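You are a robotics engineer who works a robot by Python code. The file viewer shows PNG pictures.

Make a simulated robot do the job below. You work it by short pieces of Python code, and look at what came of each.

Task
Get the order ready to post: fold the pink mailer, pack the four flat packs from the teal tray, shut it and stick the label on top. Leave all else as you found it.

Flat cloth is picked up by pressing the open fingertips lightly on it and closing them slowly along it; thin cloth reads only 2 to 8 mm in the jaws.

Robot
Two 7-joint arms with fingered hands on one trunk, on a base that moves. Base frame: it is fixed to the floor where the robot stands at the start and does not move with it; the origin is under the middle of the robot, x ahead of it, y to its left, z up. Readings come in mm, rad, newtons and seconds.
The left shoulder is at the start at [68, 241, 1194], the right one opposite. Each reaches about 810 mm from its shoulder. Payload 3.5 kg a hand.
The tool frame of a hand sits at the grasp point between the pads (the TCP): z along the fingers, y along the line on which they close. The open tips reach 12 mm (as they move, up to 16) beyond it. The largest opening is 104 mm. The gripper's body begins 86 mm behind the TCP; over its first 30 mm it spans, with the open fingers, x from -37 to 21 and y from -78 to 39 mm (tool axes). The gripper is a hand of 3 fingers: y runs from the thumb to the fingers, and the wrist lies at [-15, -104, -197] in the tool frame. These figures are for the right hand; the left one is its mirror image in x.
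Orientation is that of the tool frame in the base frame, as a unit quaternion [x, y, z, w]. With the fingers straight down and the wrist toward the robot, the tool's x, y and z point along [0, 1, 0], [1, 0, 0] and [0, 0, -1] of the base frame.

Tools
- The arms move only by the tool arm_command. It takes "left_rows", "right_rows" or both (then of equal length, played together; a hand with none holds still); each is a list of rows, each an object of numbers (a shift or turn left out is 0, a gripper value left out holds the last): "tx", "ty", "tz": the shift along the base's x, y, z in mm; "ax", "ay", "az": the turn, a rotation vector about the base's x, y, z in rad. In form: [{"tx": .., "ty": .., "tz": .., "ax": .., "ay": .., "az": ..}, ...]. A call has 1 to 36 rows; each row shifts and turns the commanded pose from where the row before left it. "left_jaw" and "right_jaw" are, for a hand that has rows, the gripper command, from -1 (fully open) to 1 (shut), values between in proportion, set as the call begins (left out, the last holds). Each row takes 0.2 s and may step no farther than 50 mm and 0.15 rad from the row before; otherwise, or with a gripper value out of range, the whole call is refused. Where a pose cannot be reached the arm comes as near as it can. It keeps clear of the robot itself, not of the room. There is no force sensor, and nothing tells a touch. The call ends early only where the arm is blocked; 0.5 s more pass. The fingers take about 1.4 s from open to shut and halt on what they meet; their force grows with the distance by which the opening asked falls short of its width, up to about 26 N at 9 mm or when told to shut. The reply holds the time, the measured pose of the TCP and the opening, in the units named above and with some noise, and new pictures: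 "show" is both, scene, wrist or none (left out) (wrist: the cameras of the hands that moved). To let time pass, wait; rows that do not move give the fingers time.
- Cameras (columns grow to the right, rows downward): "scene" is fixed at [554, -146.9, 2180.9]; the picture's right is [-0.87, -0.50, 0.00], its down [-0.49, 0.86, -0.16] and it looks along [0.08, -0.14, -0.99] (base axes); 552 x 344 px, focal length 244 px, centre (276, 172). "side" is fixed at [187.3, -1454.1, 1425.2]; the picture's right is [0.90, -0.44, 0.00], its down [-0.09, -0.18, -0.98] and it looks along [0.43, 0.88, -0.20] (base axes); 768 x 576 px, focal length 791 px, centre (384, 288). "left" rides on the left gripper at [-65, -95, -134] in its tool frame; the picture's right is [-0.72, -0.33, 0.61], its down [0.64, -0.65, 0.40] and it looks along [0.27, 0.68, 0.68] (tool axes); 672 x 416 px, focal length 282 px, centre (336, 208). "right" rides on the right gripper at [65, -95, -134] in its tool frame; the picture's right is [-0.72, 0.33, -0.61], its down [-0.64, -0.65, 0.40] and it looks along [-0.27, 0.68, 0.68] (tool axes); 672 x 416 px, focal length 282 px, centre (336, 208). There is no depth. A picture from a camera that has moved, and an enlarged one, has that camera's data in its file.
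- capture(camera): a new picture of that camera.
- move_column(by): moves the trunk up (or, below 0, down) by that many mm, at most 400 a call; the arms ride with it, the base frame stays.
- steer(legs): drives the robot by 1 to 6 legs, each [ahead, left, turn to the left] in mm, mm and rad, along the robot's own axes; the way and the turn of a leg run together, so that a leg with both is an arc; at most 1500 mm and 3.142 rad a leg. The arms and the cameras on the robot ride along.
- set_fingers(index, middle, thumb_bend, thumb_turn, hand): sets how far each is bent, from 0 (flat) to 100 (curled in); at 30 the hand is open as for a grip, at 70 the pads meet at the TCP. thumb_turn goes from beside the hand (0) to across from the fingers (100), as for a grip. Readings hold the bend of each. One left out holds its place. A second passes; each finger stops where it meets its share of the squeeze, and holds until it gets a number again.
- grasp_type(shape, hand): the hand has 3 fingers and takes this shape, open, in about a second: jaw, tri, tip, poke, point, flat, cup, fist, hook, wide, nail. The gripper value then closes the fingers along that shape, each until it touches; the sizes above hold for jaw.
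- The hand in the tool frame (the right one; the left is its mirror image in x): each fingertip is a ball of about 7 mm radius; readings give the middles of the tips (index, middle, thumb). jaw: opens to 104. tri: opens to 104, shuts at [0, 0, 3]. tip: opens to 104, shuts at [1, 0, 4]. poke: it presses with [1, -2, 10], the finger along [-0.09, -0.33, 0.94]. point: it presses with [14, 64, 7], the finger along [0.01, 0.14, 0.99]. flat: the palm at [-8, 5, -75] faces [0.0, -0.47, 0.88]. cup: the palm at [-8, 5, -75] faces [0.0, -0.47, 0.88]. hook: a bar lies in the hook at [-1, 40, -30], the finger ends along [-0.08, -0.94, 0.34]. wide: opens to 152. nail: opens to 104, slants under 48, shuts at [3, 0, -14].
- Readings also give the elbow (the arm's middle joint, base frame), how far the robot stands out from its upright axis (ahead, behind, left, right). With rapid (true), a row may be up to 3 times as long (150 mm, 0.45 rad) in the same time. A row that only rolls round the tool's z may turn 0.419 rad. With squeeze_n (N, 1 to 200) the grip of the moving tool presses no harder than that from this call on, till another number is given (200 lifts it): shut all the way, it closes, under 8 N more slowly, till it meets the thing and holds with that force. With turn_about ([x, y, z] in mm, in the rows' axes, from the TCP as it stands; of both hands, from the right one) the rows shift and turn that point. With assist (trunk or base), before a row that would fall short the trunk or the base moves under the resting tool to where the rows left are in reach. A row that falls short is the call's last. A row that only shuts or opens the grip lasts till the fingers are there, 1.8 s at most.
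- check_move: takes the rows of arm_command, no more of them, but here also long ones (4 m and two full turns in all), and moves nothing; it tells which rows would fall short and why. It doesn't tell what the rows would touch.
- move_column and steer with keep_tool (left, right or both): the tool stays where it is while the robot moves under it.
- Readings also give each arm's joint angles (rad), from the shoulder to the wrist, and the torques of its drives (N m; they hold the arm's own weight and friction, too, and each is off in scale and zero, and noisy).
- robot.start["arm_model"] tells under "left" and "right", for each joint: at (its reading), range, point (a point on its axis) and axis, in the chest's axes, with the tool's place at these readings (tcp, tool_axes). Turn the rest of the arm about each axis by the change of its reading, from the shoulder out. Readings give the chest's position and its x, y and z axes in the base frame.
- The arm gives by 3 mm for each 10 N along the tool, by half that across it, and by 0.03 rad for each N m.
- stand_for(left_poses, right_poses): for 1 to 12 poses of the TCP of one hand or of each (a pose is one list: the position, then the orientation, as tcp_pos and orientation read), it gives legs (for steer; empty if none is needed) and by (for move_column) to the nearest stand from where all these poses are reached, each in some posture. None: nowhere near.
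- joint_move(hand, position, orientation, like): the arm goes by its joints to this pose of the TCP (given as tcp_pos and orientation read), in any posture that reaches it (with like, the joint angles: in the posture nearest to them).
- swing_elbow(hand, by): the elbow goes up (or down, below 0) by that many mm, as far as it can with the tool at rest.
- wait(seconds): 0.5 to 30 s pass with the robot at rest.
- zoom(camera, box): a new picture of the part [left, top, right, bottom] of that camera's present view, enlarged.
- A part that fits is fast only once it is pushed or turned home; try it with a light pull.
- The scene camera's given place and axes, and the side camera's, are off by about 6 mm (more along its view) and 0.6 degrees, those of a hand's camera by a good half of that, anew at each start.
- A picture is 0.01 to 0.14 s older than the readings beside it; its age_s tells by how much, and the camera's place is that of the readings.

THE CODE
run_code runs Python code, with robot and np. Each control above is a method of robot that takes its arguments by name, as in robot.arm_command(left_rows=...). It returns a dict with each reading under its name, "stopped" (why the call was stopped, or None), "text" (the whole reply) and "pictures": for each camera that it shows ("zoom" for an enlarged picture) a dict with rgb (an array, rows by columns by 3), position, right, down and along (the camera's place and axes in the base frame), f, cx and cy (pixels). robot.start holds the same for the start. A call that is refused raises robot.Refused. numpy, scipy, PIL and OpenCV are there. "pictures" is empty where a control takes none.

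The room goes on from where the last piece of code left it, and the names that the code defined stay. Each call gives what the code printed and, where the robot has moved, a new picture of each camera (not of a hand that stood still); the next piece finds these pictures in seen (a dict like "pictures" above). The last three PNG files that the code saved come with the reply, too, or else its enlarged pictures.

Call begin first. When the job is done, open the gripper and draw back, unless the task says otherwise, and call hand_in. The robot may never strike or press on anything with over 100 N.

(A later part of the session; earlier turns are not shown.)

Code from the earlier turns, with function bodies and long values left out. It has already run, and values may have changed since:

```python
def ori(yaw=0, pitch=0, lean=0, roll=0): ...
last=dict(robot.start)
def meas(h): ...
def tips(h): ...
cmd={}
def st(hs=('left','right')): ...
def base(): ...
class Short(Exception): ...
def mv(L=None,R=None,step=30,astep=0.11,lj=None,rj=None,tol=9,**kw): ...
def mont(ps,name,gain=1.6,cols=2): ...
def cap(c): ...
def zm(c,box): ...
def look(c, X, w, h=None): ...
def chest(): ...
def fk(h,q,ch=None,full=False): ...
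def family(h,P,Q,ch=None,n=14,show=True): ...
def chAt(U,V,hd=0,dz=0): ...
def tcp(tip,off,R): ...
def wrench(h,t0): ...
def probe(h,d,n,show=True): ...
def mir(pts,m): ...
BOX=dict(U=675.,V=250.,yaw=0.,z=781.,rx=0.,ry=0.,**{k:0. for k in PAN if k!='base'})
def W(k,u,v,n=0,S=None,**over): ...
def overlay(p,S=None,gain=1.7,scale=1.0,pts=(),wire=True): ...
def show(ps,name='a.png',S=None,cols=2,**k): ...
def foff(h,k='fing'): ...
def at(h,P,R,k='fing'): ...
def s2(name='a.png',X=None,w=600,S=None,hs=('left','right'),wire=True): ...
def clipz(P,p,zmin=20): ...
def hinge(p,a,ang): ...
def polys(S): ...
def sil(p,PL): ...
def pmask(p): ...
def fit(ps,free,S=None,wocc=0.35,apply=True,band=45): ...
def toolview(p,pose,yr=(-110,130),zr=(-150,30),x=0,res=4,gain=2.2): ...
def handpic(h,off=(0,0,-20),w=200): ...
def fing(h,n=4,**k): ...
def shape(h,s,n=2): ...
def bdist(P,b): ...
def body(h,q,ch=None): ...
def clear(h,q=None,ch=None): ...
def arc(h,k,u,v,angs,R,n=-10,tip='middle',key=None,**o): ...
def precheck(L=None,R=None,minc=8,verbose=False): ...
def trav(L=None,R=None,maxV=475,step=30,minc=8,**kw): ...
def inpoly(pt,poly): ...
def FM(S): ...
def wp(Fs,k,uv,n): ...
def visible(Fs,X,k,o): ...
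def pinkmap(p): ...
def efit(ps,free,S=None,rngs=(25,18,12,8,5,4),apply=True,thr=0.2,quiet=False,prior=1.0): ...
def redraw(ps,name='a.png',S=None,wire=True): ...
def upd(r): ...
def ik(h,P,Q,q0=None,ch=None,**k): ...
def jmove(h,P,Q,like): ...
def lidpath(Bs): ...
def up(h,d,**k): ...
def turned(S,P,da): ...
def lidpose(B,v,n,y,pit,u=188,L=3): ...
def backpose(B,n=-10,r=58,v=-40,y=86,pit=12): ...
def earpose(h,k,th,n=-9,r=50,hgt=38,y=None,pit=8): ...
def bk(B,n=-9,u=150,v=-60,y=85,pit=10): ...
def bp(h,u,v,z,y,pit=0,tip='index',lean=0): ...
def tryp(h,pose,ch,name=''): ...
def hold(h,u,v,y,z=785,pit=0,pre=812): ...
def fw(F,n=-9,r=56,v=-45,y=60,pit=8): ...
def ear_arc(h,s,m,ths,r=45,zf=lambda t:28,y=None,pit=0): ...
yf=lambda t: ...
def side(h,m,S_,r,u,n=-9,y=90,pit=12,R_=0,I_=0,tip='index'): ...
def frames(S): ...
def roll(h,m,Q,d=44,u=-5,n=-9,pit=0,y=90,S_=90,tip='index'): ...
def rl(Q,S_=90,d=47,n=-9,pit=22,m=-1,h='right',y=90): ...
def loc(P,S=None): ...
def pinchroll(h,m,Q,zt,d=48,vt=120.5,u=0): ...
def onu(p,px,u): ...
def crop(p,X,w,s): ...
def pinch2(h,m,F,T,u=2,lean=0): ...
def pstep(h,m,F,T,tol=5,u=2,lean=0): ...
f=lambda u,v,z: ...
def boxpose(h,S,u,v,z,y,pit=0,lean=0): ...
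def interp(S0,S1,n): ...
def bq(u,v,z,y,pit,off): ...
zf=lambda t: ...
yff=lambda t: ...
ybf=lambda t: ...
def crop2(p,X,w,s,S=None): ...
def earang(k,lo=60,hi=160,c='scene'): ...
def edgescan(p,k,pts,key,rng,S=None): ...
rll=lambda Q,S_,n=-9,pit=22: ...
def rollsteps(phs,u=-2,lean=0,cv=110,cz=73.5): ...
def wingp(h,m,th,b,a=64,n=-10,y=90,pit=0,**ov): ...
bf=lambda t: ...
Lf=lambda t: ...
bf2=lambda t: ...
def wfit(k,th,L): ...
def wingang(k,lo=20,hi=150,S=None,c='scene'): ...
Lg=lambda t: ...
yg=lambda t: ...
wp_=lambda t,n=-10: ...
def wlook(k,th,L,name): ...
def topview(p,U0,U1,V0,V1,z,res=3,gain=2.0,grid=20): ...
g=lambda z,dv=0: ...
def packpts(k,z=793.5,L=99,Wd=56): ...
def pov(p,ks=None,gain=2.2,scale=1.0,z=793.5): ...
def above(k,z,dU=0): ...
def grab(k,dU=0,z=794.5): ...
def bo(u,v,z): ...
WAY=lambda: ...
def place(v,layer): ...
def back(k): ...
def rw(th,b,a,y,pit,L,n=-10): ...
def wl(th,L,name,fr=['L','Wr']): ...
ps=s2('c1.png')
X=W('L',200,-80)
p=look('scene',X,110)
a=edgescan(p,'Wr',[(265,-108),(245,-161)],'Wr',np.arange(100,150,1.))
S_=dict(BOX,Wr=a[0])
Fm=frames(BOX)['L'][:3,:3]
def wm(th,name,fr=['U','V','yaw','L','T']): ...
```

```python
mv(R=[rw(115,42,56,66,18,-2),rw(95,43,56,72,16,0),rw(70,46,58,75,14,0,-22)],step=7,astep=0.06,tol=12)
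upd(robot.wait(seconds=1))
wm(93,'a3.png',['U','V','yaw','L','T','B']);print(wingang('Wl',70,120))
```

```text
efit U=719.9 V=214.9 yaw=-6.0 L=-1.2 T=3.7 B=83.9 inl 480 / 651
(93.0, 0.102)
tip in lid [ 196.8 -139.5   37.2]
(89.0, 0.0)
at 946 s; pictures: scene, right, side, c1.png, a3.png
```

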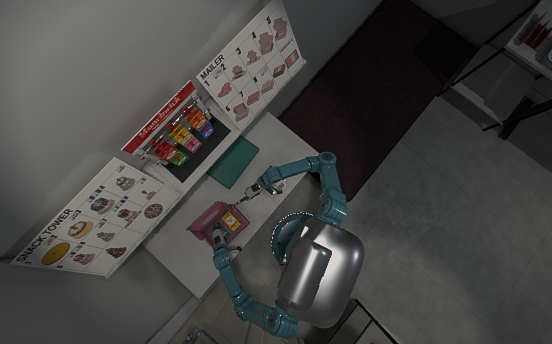

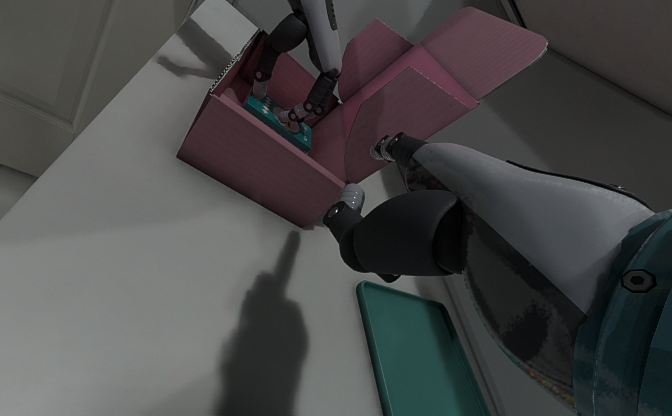

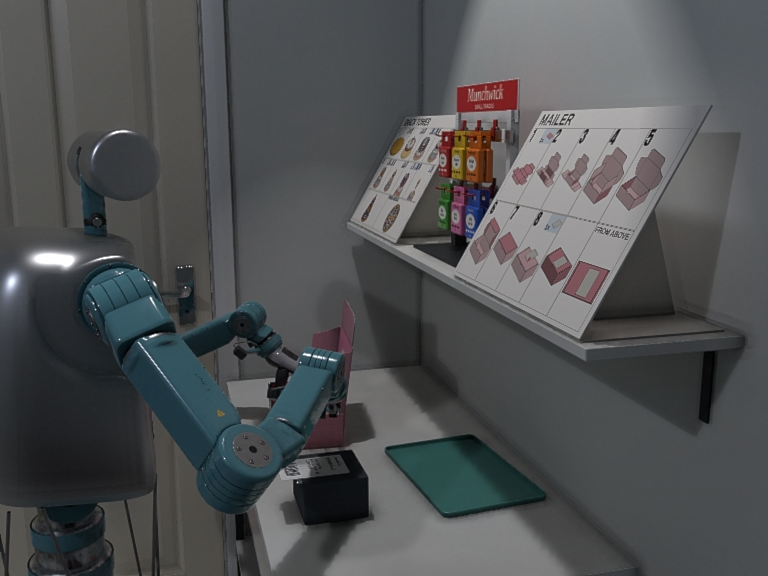

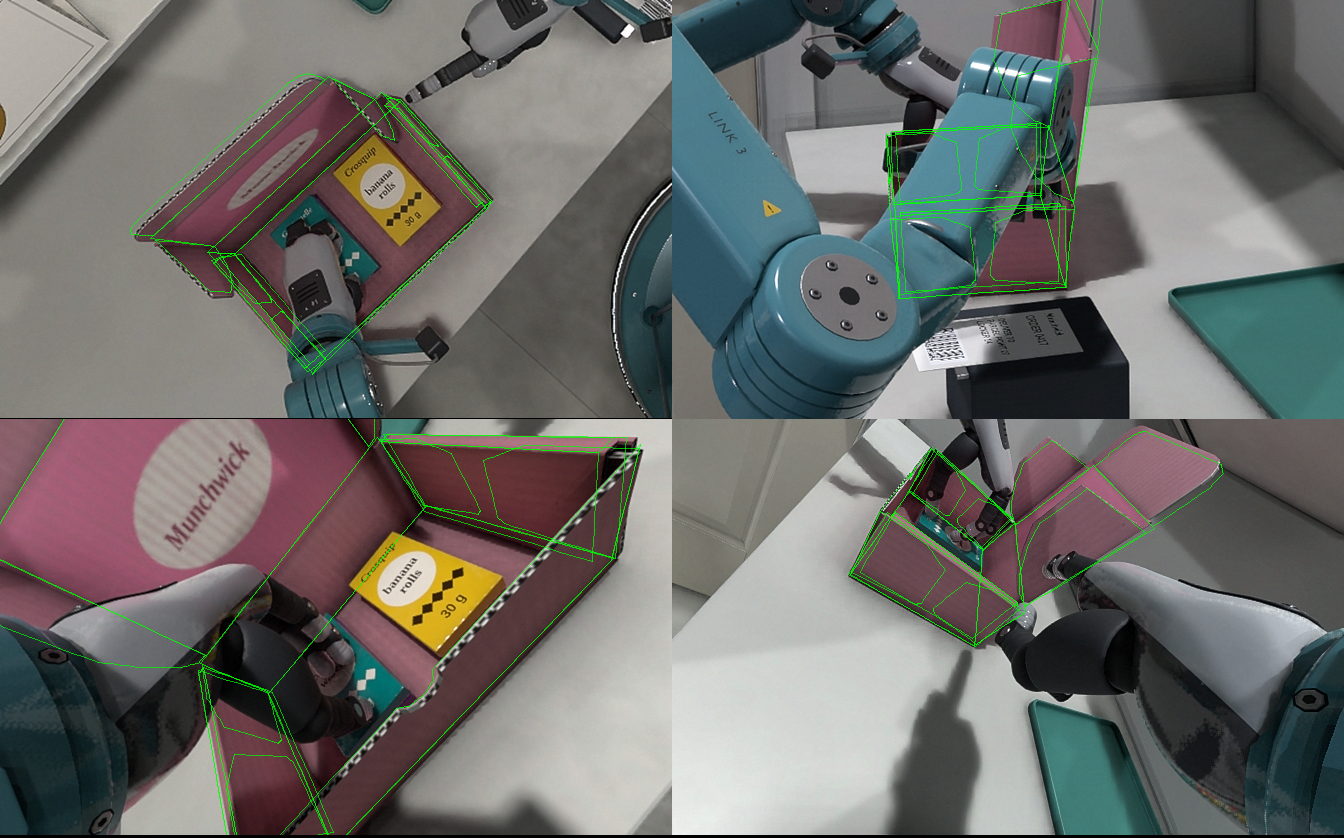

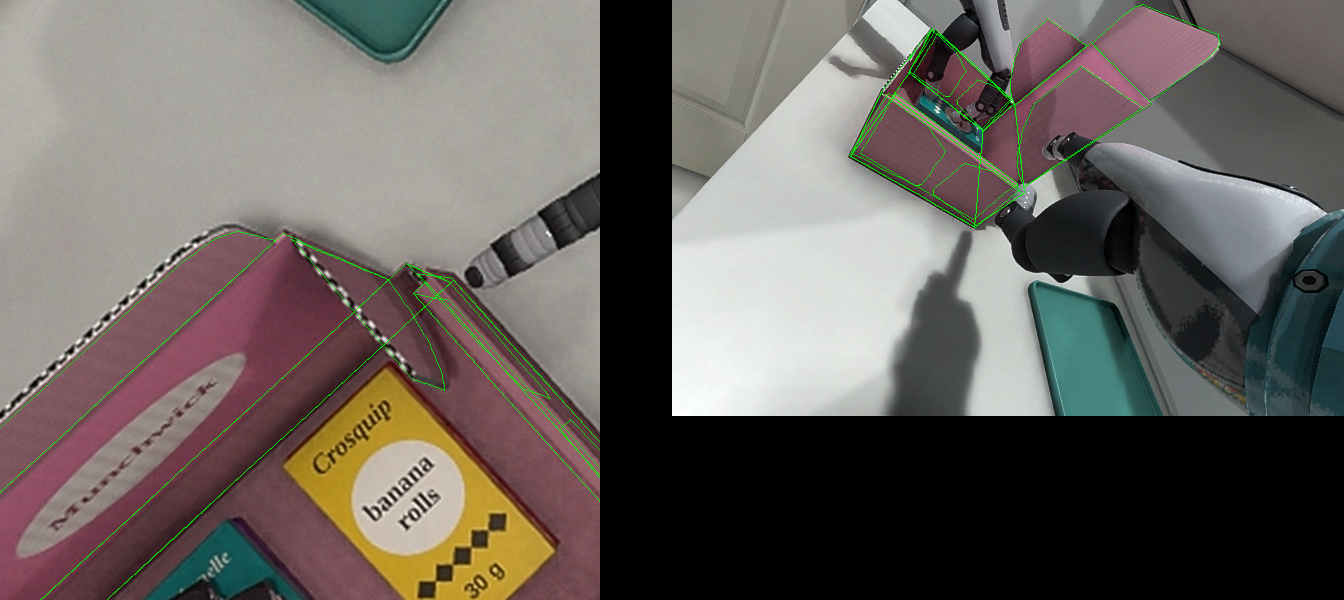

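```python
BOX.update(Wr=93,Wl=92)
mv(L=(np.r_[cmd['left'][0][:2],835],),step=8,tol=14);mv(L=(np.r_[cmd['left'][0][:2]+[-15,0],905],),step=20)
def campose(h,P,R):
    s=1 if h=='right' else -1
    p=dict(position=None)
    pos=P+R@[65*s,-95,-134];r=R@[-0.72,0.33*s,-0.61*s];d=R@[-0.64*s,-0.65,0.40];a=R@[-0.27*s,0.68,0.68]
    return pos,r,d,a
def inview(h,pose,X):
    pos,r,d,a=campose(h,*pose);D=np.atleast_2d(X)-pos;z=D@a
    return np.c_[336+282*(D@r)/z,208+282*(D@d)/z].round()
Xs=[W('base',65,98,255),W('base',110,98,200),W('base',30,98,205),W('base',76,105,71),W('base',-74,105,71)]
for P_,y,pt in[((680,410,905),-25,25),((700,400,930),-25,35),((720,410,930),-35,35),((740,420,930),-40,30),((720,430,940),-30,30)]:
    ps_=(np.array(P_,float),ori(y,pt))
    try: precheck(L=ps_,verbose=True)
    except Short as e: print(e)
    print(P_,y,pt,inview('left',ps_,Xs).tolist())
def tuckp(al,T,pit,d=52,v=-20,n=-1):
    S=dict(BOX,L=180-BOX['B']-al,T=T);R=ori(BOX['yaw'],pit)
    return (W('T',274+d,v,n,S=S)-R@[0,0,3],R)
print('alpha now',180-BOX['B']-BOX['L'])
ch=chest()
for a in[(97,4,10),(88,10,25),(93,30,42),(100,60,60),(108,95,70)]:
    p=tuckp(*a);print(a,loc(p[0]).round());tryp('right',p,ch)
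```

```text
clearance left (1, 'handle', 'fore') at [680. 410. 905.]
(680, 410, 905) -25 25 [[269.0, 49.0], [305.0, 104.0], [317.0, 84.0], [388.0, 189.0], [493.0, 219.0]]
clearance left (3, 'handle', 'fore') at [700. 400. 930.]
(700, 400, 930) -25 35 [[307.0, 92.0], [340.0, 143.0], [352.0, 124.0], [423.0, 231.0], [548.0, 274.0]]
clearance left (-20, 'handle', 'fore') at [720. 410. 930.]
(720, 410, 930) -35 35 [[304.0, 94.0], [333.0, 150.0], [354.0, 122.0], [421.0, 236.0], [576.0, 249.0]]
clearance left (-1, 'handle', 'fore') at [732.4 391.6 925.8]
(740, 420, 930) -40 30 [[301.0, 75.0], [327.0, 138.0], [359.0, 103.0], [422.0, 223.0], [602.0, 222.0]]
clearance left (5, 'handle', 'fore') at [715.7 399.9 934.2]
(720, 430, 940) -30 30 [[325.0, 69.0], [351.0, 126.0], [379.0, 101.0], [438.0, 213.0], [603.0, 237.0]]
alpha now 97.3
(97, 4, 10) [[ 96. -20. 258.]]
 margin 4 (78, 'shelf', 'palm') q [  92.   -2.  -70.   83.   30. -111.   84.] elbow [ 676.  -83. 1132.] wrist in chest [373.  53. 116.]
(88, 10, 25) [[ 61. -20. 258.]]
 margin 2 (100, 'printer', 'elbow') q [  58.  -20.  -48.   94.  -36. -113.   49.] elbow [577. -19. 992.] wrist in chest [310.  80.  63.]
(93, 30, 42) [[ 59. -20. 253.]]
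 margin 9 (69, 'printer', 'elbow') q [  54.  -14.  -60.   97.  -48. -106.   56.] elbow [575. -44. 967.] wrist in chest [289.  92.  -4.]
(100, 60, 60) [[ 58. -20. 238.]]
 margin 13 (45, 'printer', 'elbow') q [ 50. -10. -70.  93. -64. -99.  66.] elbow [566. -69. 943.] wrist in chest [290.  97. -89.]
(108, 95, 70) [[ 65. -20. 212.]]
 margin 15 (39, 'printer', 'elbow') q [ 45.  -8. -72.  85. -76. -93.  76.] elbow [552. -81. 926.] wrist in chest [ 309.   94. -152.]
at 949 s; pictures: scene, left, side
```

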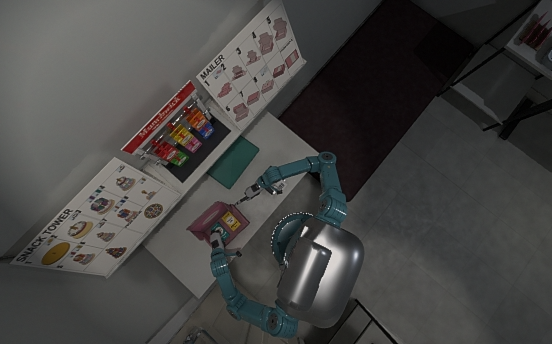

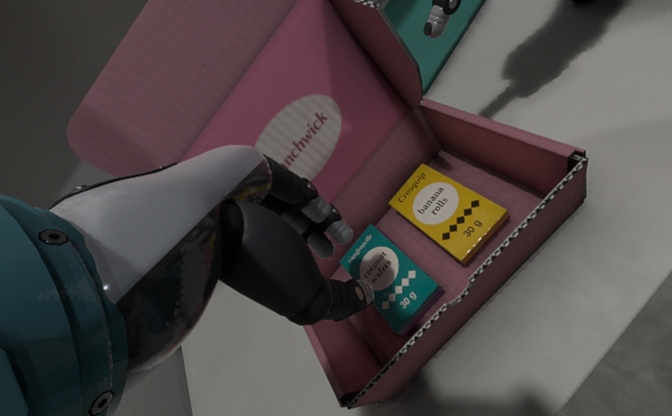

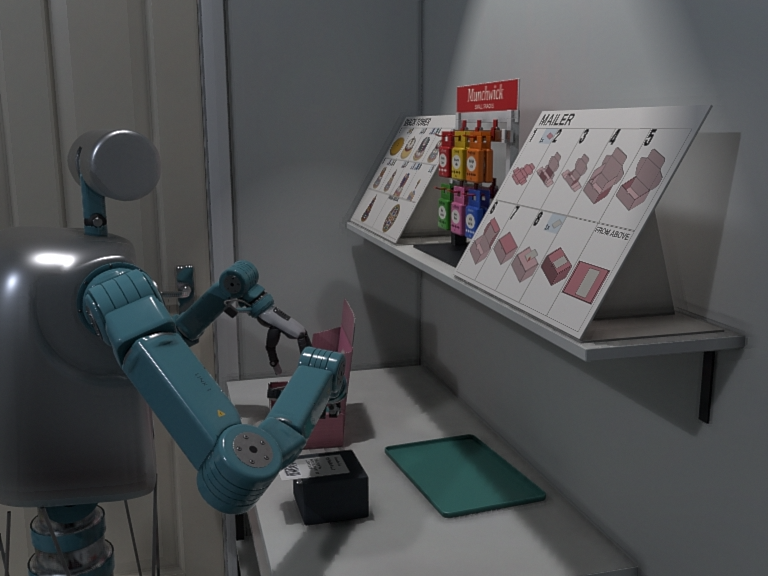

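```python
print(chest()[0],base())
for dz in(0,60,120):
  for (U_,V_,hd) in[(257,20,15),(200,0,10)]:
    ch=chAt(U_,V_,hd,dz);print('dz',dz,U_,V_,hd)
    for a in[(97,4,10),(88,10,25),(100,60,60),(108,95,75)]:
        p=tuckp(*a,v=10);tryp('left',p,ch,str(a))
```

```text
[ 314.6   33.6 1162.9] (array([256.9,  19.5]), np.float64(0.2594768762233649))
dz 0 257 20 15
(97, 4, 10) margin 32 (61, 'handle', 'elbow') q [ 84.  23. -59. 101.  45. -83.  44.] elbow [ 517.  437. 1097.] wrist in chest [395. 108. 119.]
(88, 10, 25) margin 23 (131, 'shelf', 'palm') q [ 50.   7. -27. 121.  13. -92.  18.] elbow [473. 348. 947.] wrist in chest [331. 135.  67.]
(100, 60, 60) margin 18 (168, 'table', 'fore') q [ 15.  -4. -17. 126.   7. -35.  -7.] elbow [332. 260. 863.] wrist in chest [311. 152. -85.]
(108, 95, 75) margin 26 (113, 'table', 'fore') q [ 11.   3. -20. 113. -14.  -1.  17.] elbow [305. 284. 859.] wrist in chest [ 336.  148. -167.]
dz 0 200 0 10
(97, 4, 10) margin 28 (74, 'shelf', 'palm') q [ 74.  19. -40.  91.  35. -87.  27.] elbow [ 492.  375. 1056.] wrist in chest [442. 158. 127.]
(88, 10, 25) margin 27 (131, 'shelf', 'palm') q [ 50.   5. -16. 113.  13. -88.   9.] elbow [447. 307. 950.] wrist in chest [377. 179.  74.]
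(100, 60, 60) margin 26 (176, 'table', 'fore') q [ 25.  12. -19. 118.  -3. -32.  18.] elbow [329. 322. 880.] wrist in chest [356. 192. -78.]
(108, 95, 75) margin 28 (114, 'table', 'fore') q [ 18.   5. -14. 105. -70.   0.  77.] elbow [302. 278. 865.] wrist in chest [ 381.  189. -160.]
dz 60 257 20 15
(97, 4, 10) margin 28 (74, 'shelf', 'palm') q [ 64.  15. -44. 102.  29. -87.  31.] elbow [ 501.  396. 1066.] wrist in chest [404. 108.  60.]
(88, 10, 25) margin 23 (131, 'shelf', 'palm') q [ 37.   2. -23. 121.   6. -83.   9.] elbow [430. 312. 965.] wrist in chest [341. 135.   7.]
(100, 60, 60) margin 25 (189, 'handle', 'elbow') q [ 13.   9. -25. 119. -12. -22.  21.] elbow [306. 318. 922.] wrist in chest [ 321.  152. -144.]
(108, 95, 75) margin 30 (118, 'table', 'fore') q [ 11.   7. -24. 103.  29.  12. -23.] elbow [296. 305. 920.] wrist in chest [ 346.  148. -226.]
dz 60 200 0 10
(97, 4, 10) margin 26 (74, 'shelf', 'palm') q [ 57.   3. -18.  92.  14. -89.   8.] elbow [ 473.  296. 1036.] wrist in chest [452. 158.  68.]
(88, 10, 25) margin 28 (131, 'shelf', 'palm') q [ 41.   5. -16. 112.  10. -79.   7.] elbow [412. 298. 977.] wrist in chest [387. 179.  15.]
(100, 60, 60) margin 33 (191, 'shelf', 'palm') q [ 19.  11. -18. 111.  -6. -20.  19.] elbow [301. 310. 930.] wrist in chest [ 366.  192. -137.]
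(108, 95, 75) margin 26 (118, 'table', 'fore') q [ 15.   3. -13.  95.  -9.  12.  14.] elbow [291. 268. 922.] wrist in chest [ 391.  189. -219.]
dz 120 257 20 15
(97, 4, 10) margin 28 (74, 'shelf', 'palm') q [ 48.   5. -31. 100.  14. -84.  16.] elbow [ 469.  336. 1059.] wrist in chest [414. 108.   1.]
(88, 10, 25) margin 27 (131, 'shelf', 'palm') q [ 33.  11. -31. 117.   6. -71.  19.] elbow [ 398.  352. 1016.] wrist in chest [351. 135. -52.]
(100, 60, 60) margin 29 (191, 'shelf', 'palm') q [  8.   6. -23. 110. -15. -10.  20.] elbow [286. 299. 978.] wrist in chest [ 331.  152. -204.]
(108, 95, 75) margin 34 (118, 'table', 'fore') q [ 13.  11. -32.  90.  33.  26. -23.] elbow [303. 327. 983.] wrist in chest [ 356.  148. -285.]
dz 120 200 0 10
(97, 4, 10) margin 26 (74, 'shelf', 'palm') q [ 50.   3. -19.  90.  12. -81.   7.] elbow [ 449.  294. 1068.] wrist in chest [462. 158.   9.]
(88, 10, 25) margin 27 (131, 'shelf', 'palm') q [ 33.   4. -15. 109.   8. -69.   3.] elbow [ 378.  286. 1015.] wrist in chest [397. 179. -44.]
(100, 60, 60) margin 26 (191, 'shelf', 'palm') q [ 13.   3. -12. 102.  25.  -9. -21.] elbow [283. 268. 981.] wrist in chest [ 376.  192. -196.]
(108, 95, 75) margin 38 (118, 'table', 'fore') q [ 20.  15. -30.  82.  39.  29. -23.] elbow [305. 327. 995.] wrist in chest [ 401.  189. -278.]
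at 949 s; pictures: none, as the robot has not moved
```

```python
def tuckp(al,T,pit,d=52,v=10,n=-1):
    S=dict(BOX,L=180-BOX['B']-al,T=T);R=ori(BOX['yaw'],pit)
    return (W('T',274+d,v,n,S=S)-R@[0,0,3],R)
mv(R=(cmd['right'][0]+[0,-35,10],),step=15)
ps=s2('c1.png');efit([ps[0],ps[1],ps[3]],['U','V','yaw','L','T','B'],thr=0.25)
al=180-BOX['B']-BOX['L'];print(al)
G=tuckp(al,BOX['T'],10)
pa=[(W('base',-40,30,190),ori(BOX['yaw'],12)),(W('base',0,15,300),ori(BOX['yaw'],15)),(G[0]+[0,0,45],G[1]),(G[0]+[0,0,25],G[1])]
precheck(L=pa+[G],verbose=True)
mv(L=pa,step=25,lj=1-44/52)
print(loc(tips('left')).round(1))
X=W('T',330,10);mont([crop2(look('side',X,130),X,200,500,BOX),overlay(cap('left'),gain=1.8),crop2(look('scene',X,130),X,260,500,BOX),overlay(cap('right'),gain=1.8)],'a3.png')
```

```text
efit U=720.2 V=214.4 yaw=-6.2 L=-2.7 T=4.1 B=85.0 inl 490 / 670
97.7
left min clear (68, 'shelf', 'palm') margin 3 end elbow [ 524.  364. 1019.] [ 67.   8. -34. 100.  26. -97.  24.]
[[127.1   2.1 284.1]
 [126.6  19.9 283.3]
 [ 68.8   8.3 273.9]]
at 953 s; pictures: scene, right, left, side, c1.png, a3.png
```

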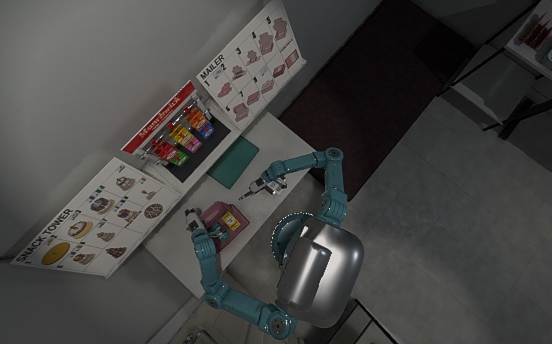

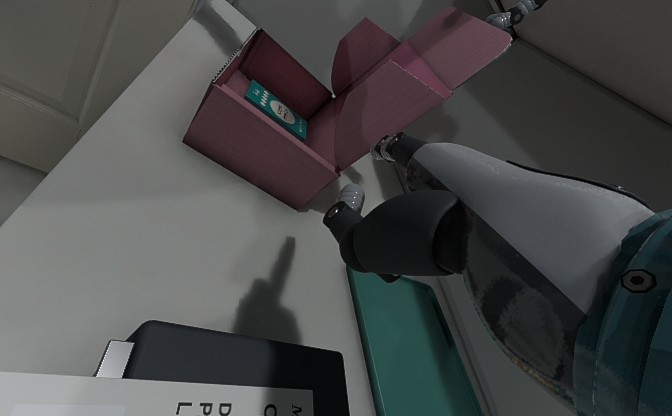

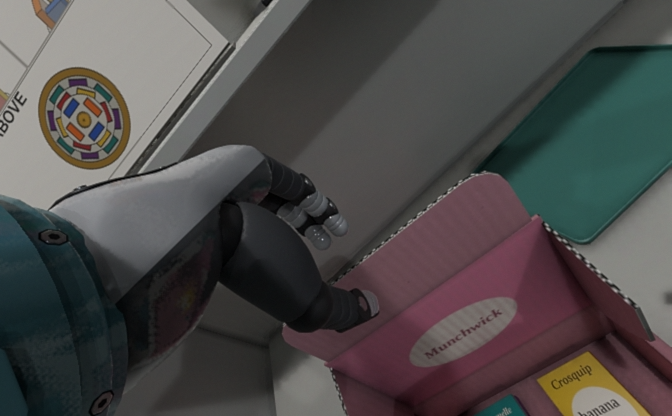

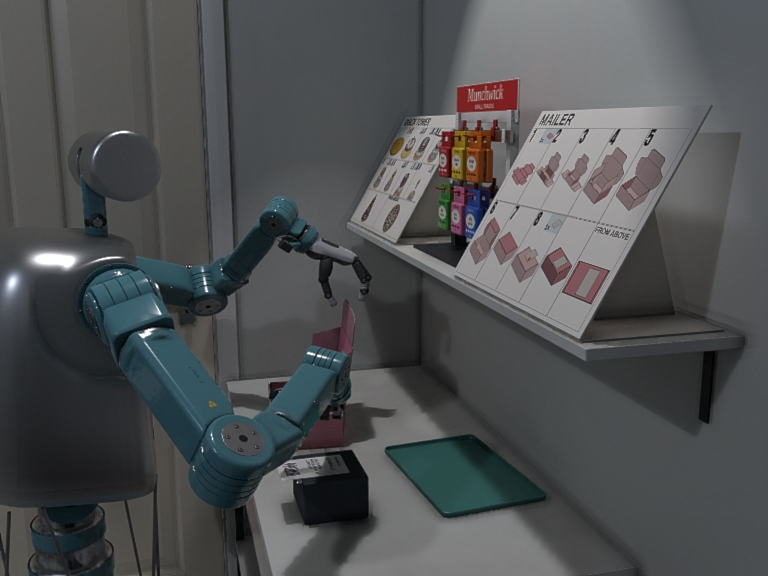

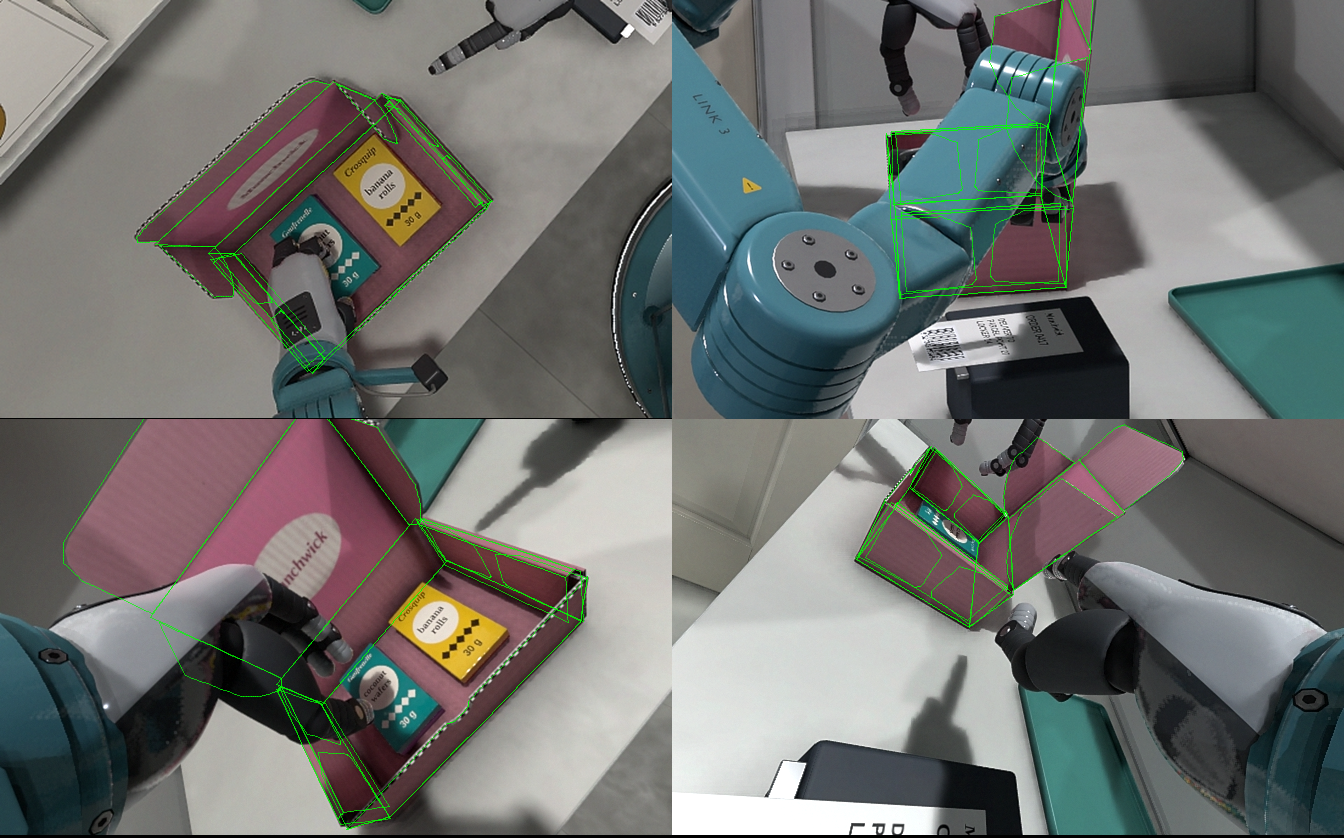

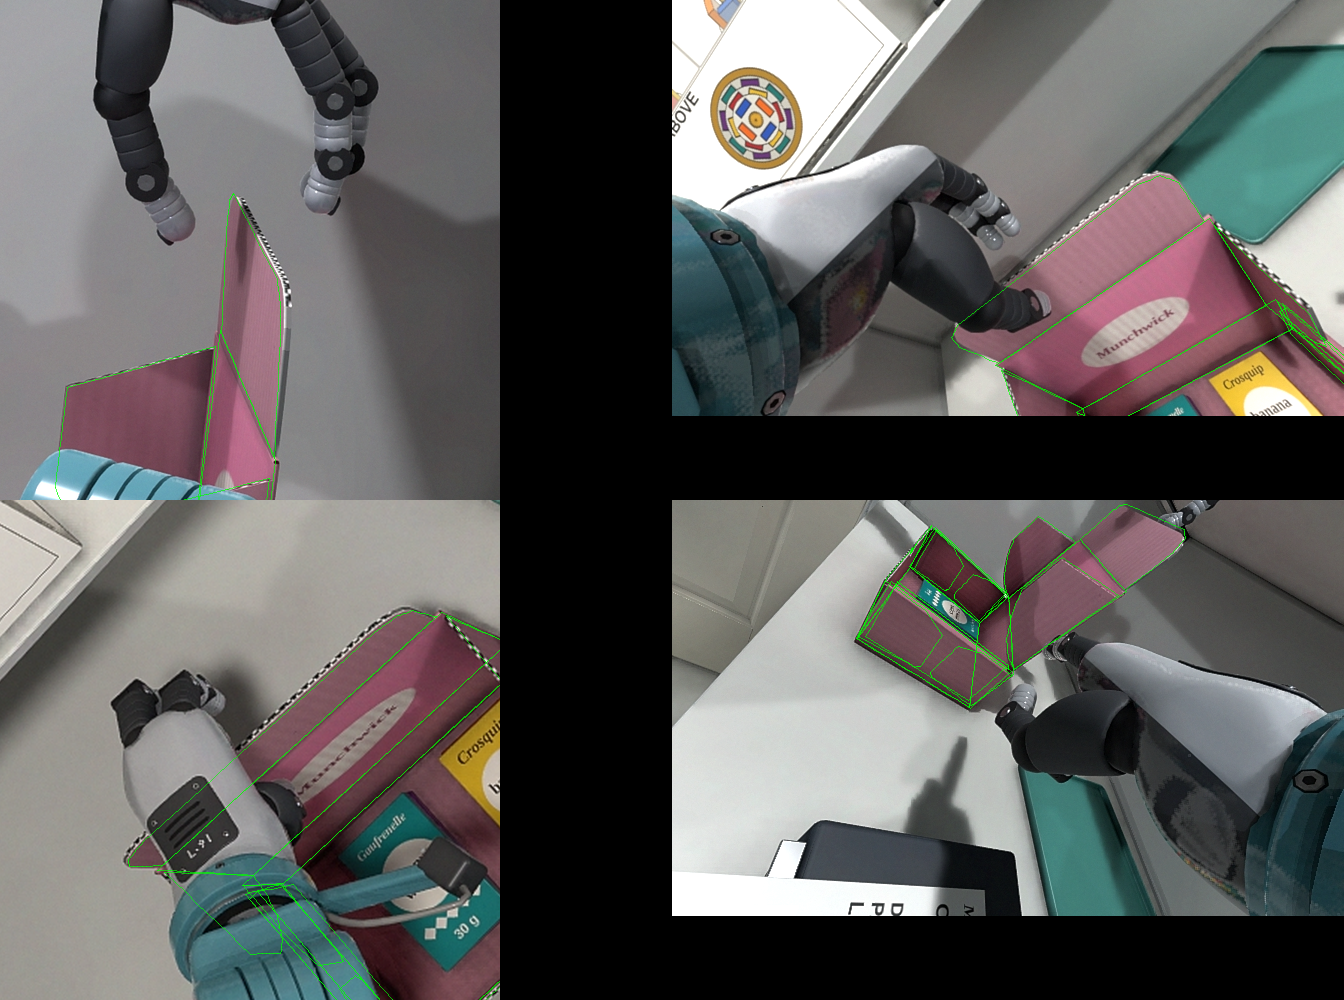

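```python
mv(L=G,step=8)
mv(L=[(None,)]*5,lj=1,squeeze_n=18,tol=12);print(last['left_opening'],loc(tips('left')).round(1))
def tl(al,T,name,fr=['U','V','yaw','L','T']):
    BOX.update(L=180-BOX['B']-al,T=T)
    X=W('T',274,0);ps=[look('scene',W('base',20,0,120),380),look('side',W('base',40,0,170),330),cap('left'),cap('right')]
    efit(ps,fr,thr=0.25)
    print('alpha %.1f'%(180-BOX['B']-BOX['L']),'err',(meas('left')[0]-cmd['left'][0]).round(1),'open',last['left_opening'],'tips in T',[(np.linalg.inv(frames(BOX)['T'])@np.r_[t,1])[:3].round(1).tolist() for t in tips('left')])
    ims=[overlay(p,gain=1.8,scale=672/p['rgb'].shape[1]) for p in ps];ims[1]=ims[1].crop((0,42,672,461));mont(ims,name)
mv(L=[tuckp(90,6,24),tuckp(89,15,34),tuckp(93,30,44)],step=3,astep=0.04,tol=12)
tl(93,30,'a3.png')
```

```text
0.1 [[101.2   1.  255.9]
 [101.   20.5 256.4]
 [ 88.4   8.7 254.1]]
efit U=727.1 V=214.5 yaw=-7.2 L=7.4 T=22.6 inl 454 / 648
alpha 87.6 err [-1.9 -2.1  1.8] open 0.1 tips in T [[325.5, 2.9, -8.5], [327.1, 19.1, -7.4], [323.7, 7.8, 3.9]]
at 961 s; pictures: scene, left, side, a3.png
```

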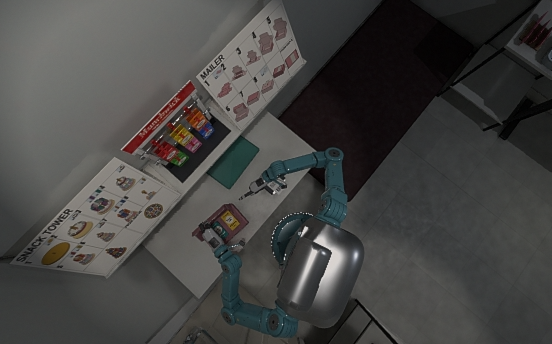

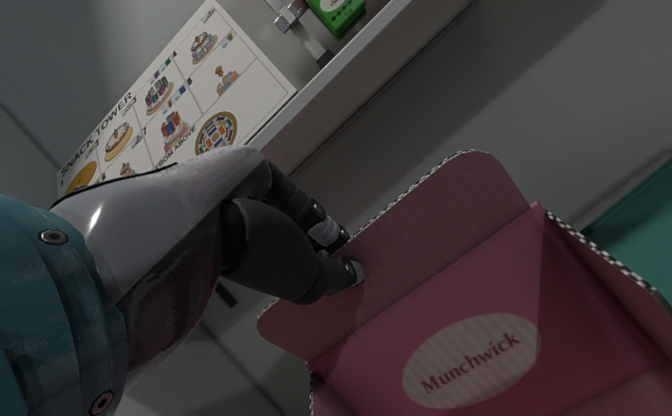

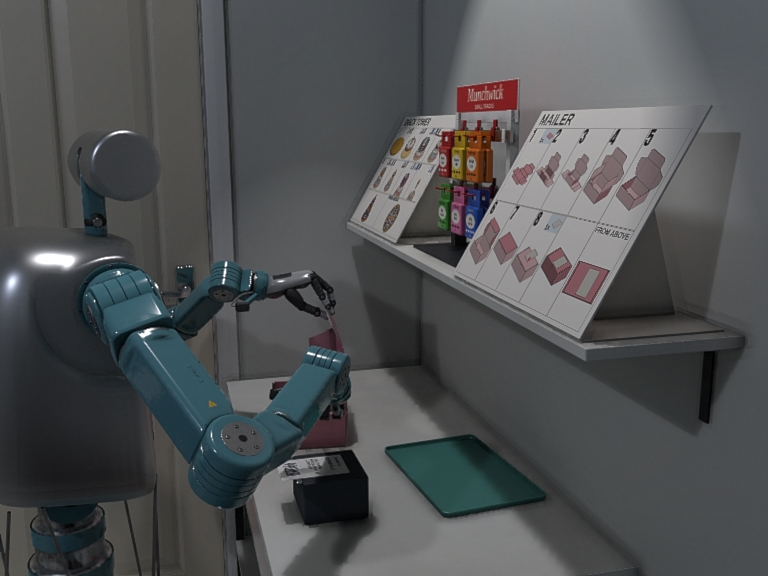

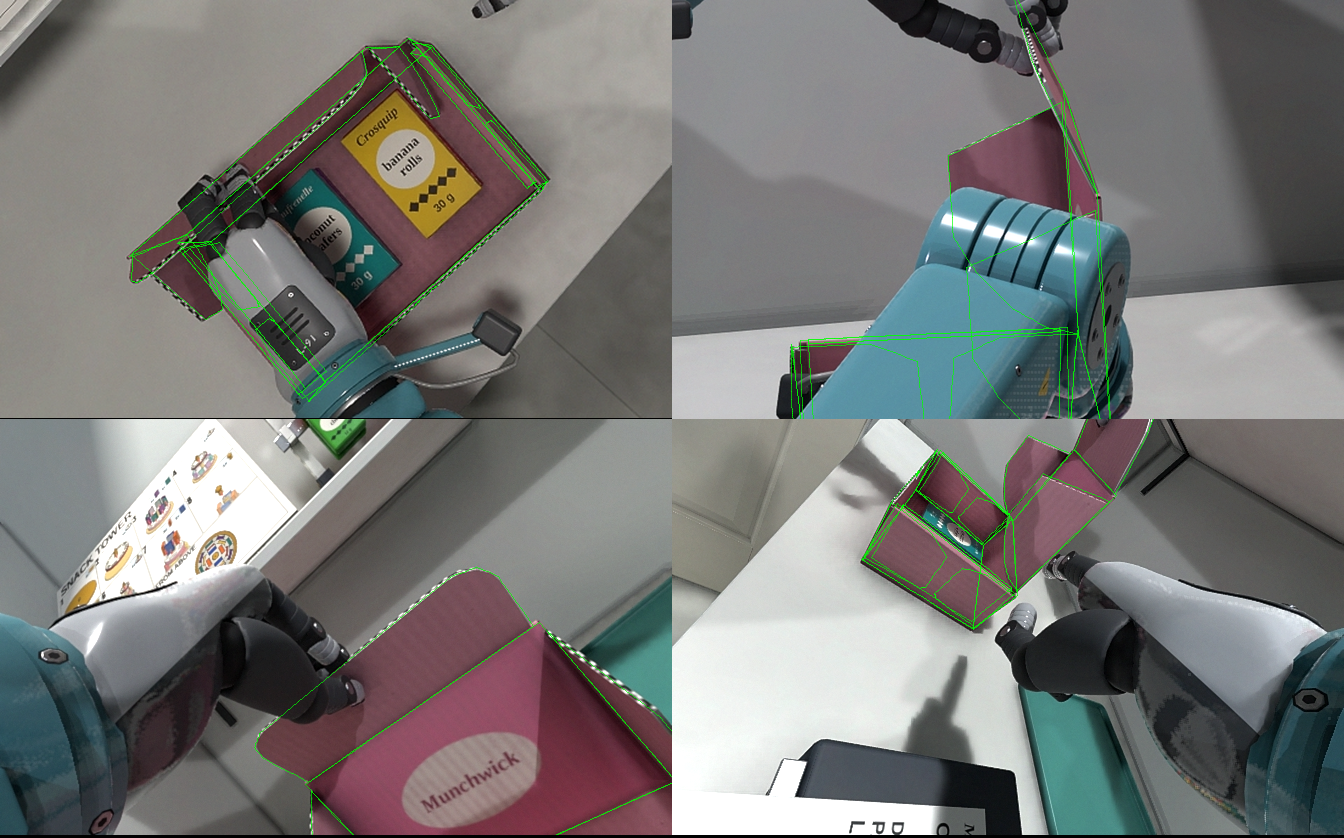

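```python
mv(L=[tuckp(93,34,46),tuckp(97,45,52),tuckp(101,60,60)],step=3,astep=0.04,tol=12)
tl(101,57,'a3.png')
```

```text
efit U=732.5 V=214.4 yaw=-7.7 L=-1.1 T=51.6 inl 459 / 682
alpha 96.1 err [-1.2 -1.4  3.5] open 0.1 tips in T [[323.1, 3.1, -8.1], [323.7, 18.6, -8.6], [322.2, 8.5, 4.8]]
at 963 s; pictures: scene, left, side, a3.png
```

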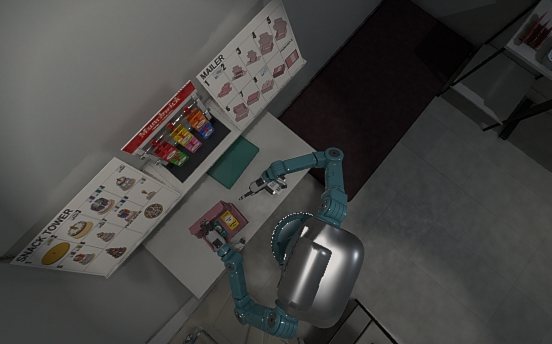

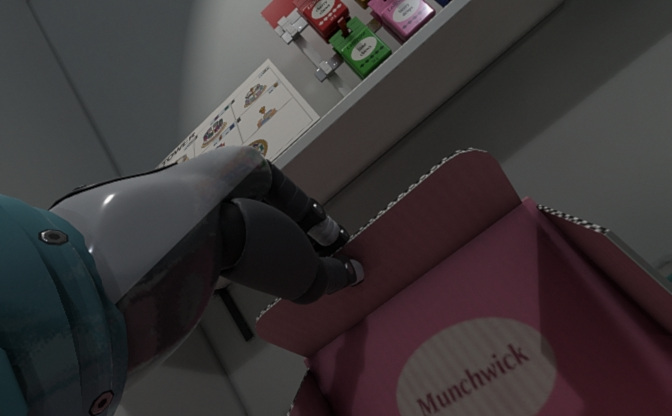

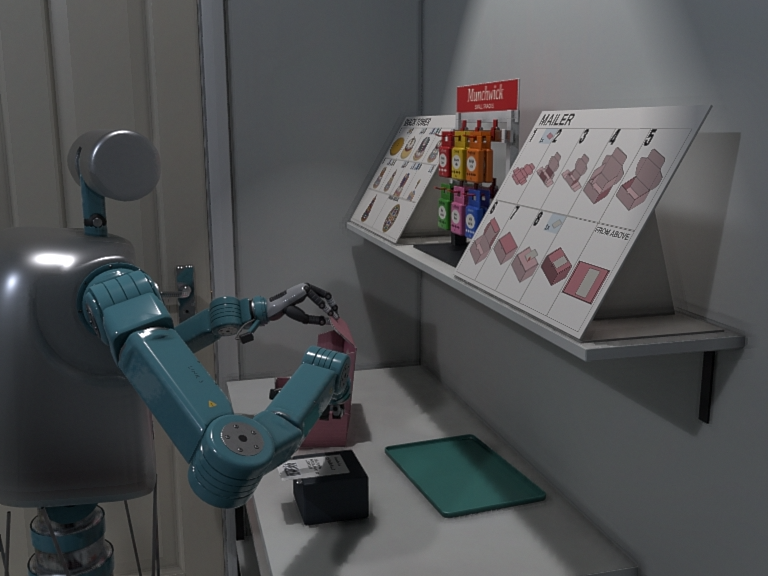

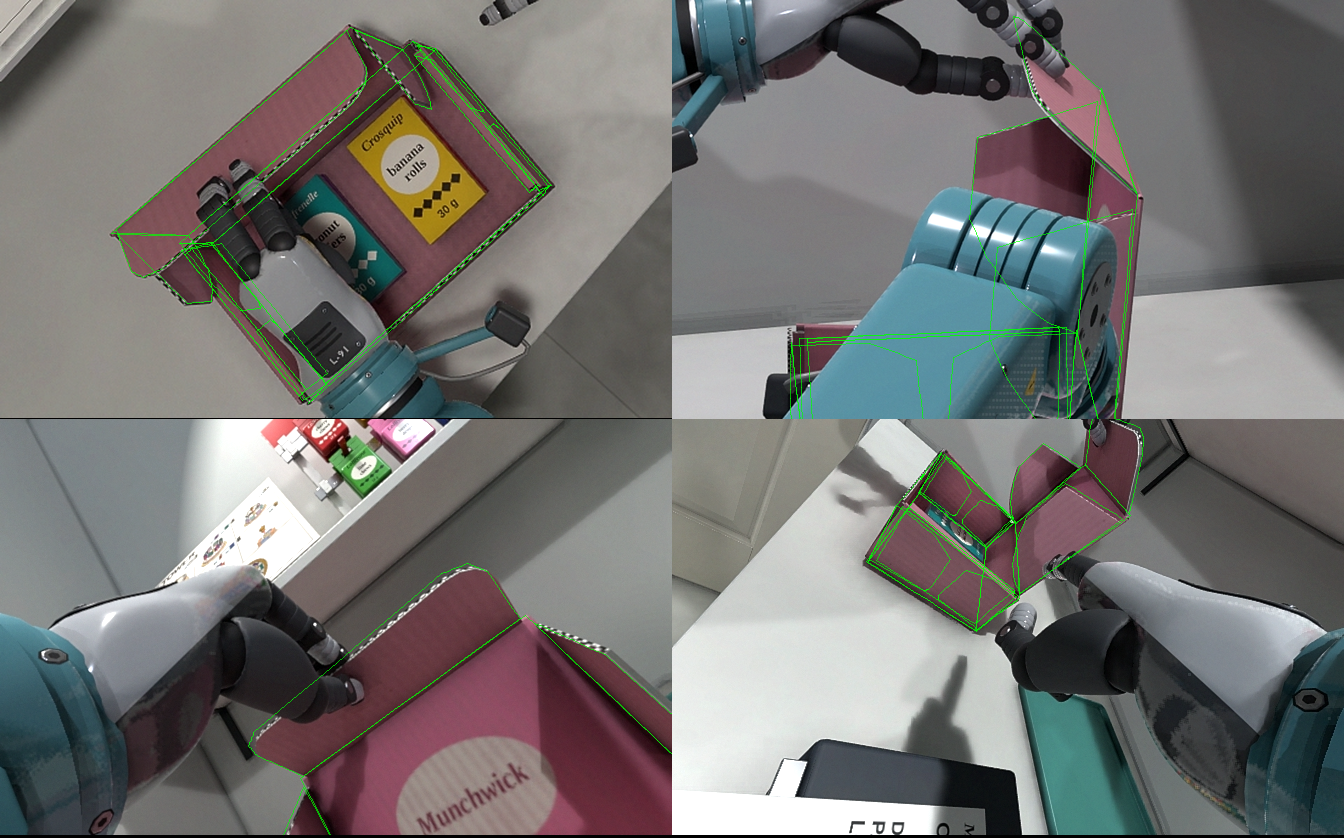

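```python
ps=[look('scene',W('base',20,0,120),380),look('side',W('base',40,0,170),330),cap('left'),cap('right')]
o=efit(ps,['U','V','yaw','L','T','ry','z'],thr=0.25,apply=False)
# back bottom edge stays on the table: take its place as the reference
e=W('base',69,0,0,S=dict(BOX,**o));print(e);BOX.update(U=e[0]-69*np.cos(np.radians(o['yaw'])),V=e[1]-69*np.sin(np.radians(o['yaw'])),yaw=o['yaw'])
mv(L=[tuckp(96,57,62,d=50),tuckp(92,60,65,d=50)],step=3,astep=0.04,tol=12,lj=1,squeeze_n=8)
tl(92,57,'a3.png',['U','V','yaw','L','T'])
```

```text
efit U=727.4 V=214.6 yaw=-7.0 L=2.0 T=52.9 ry=3.8 z=782.2 inl 568 / 716
[795.7 206.2 777.6]
efit U=727.4 V=214.5 yaw=-7.3 L=4.5 T=57.1 inl 547 / 751
alpha 90.5 err [-1.5 -0.7  2.2] open 0.1 tips in T [[322.5, 3.2, -7.7], [323.0, 19.7, -8.7], [322.9, 10.1, 5.0]]
at 965 s; pictures: scene, left, side, a3.png
```

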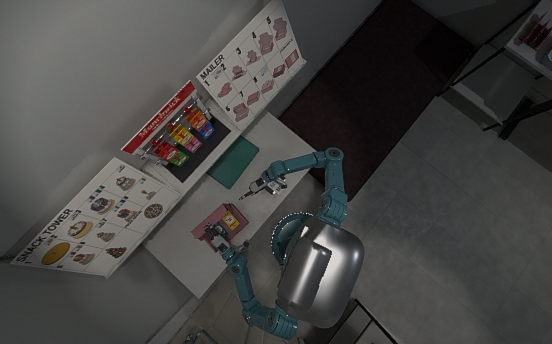

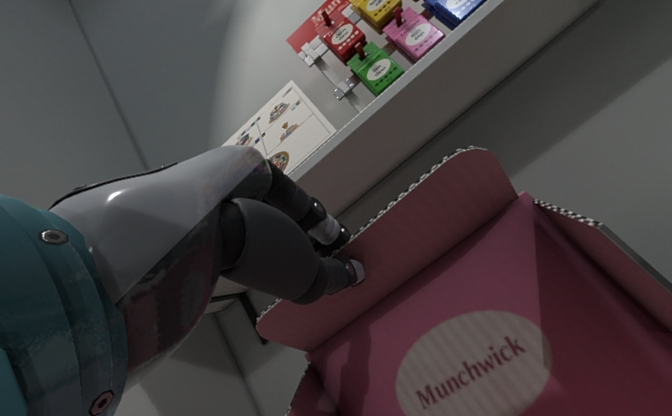

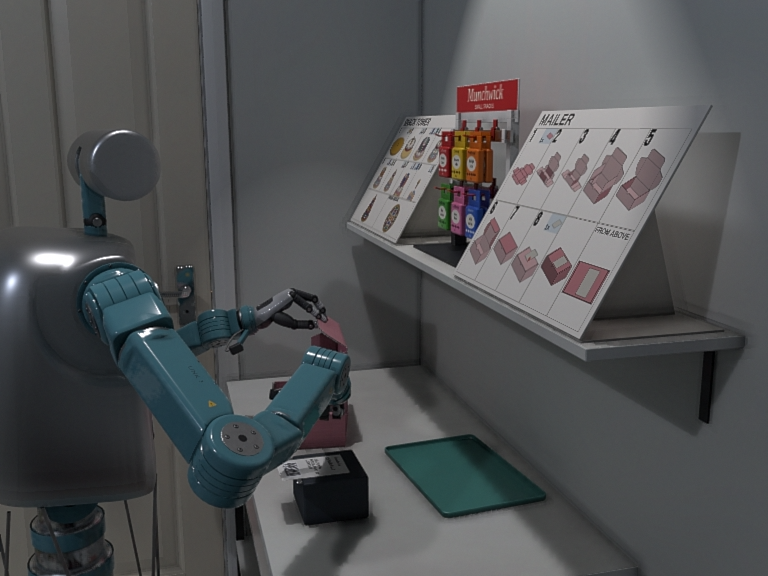

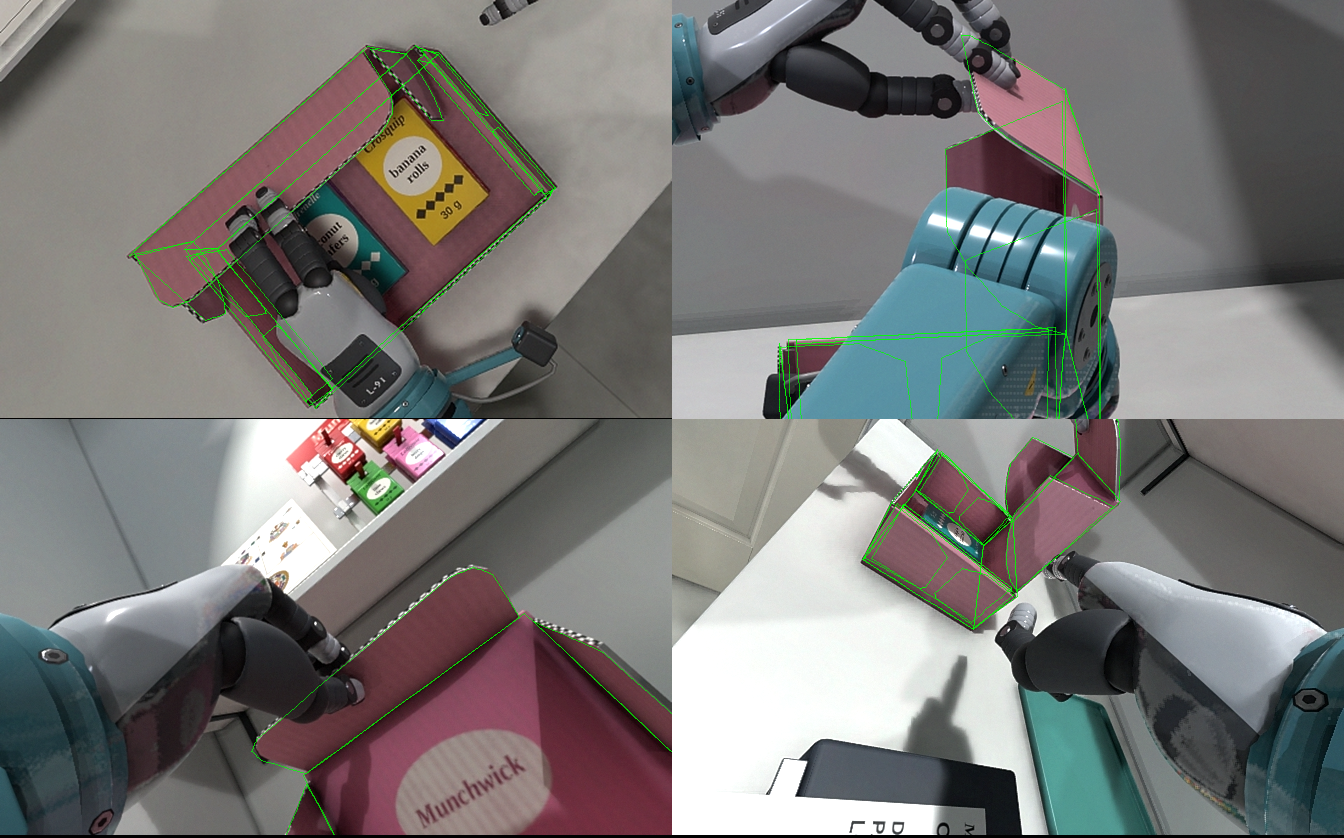

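```python
pa=[tuckp(91,70,70,d=49),tuckp(90,82,75,d=49)]
precheck(L=pa+[tuckp(90,96,78,d=49)],verbose=True)
mv(L=pa,step=3,astep=0.04,tol=12)
tl(90,80,'a3.png',['U','V','yaw','L','T']);st(['left'])
```

```text
left min clear (101, 'table', 'fore') margin 17 end elbow [269. 235. 859.] [  2.  -6. -11. 115. -69.  14.  67.]
efit U=727.4 V=214.8 yaw=-7.2 L=5.5 T=81.7 inl 571 / 742
alpha 89.5 err [-1.3 -1.   2.3] open 0.1 tips in T [[320.8, 2.3, -8.1], [320.9, 18.8, -9.1], [324.5, 9.1, 4.1]]
left tcp [751.1 220.4 996.6] err [-1.3 -1.   2.3] rot err 0.5 open 0.1 elbow [275.5 312.5 860.2] q [  7.   9. -22. 120. -59.  -3.  65.]
   tips [[756.2, 213.5, 1000.1], [758.3, 229.8, 1001.1], [751.7, 220.9, 988.5]] bend [67.0, 70.0, 70.0, 100.0]
at 968 s; pictures: scene, left, side, a3.png
```

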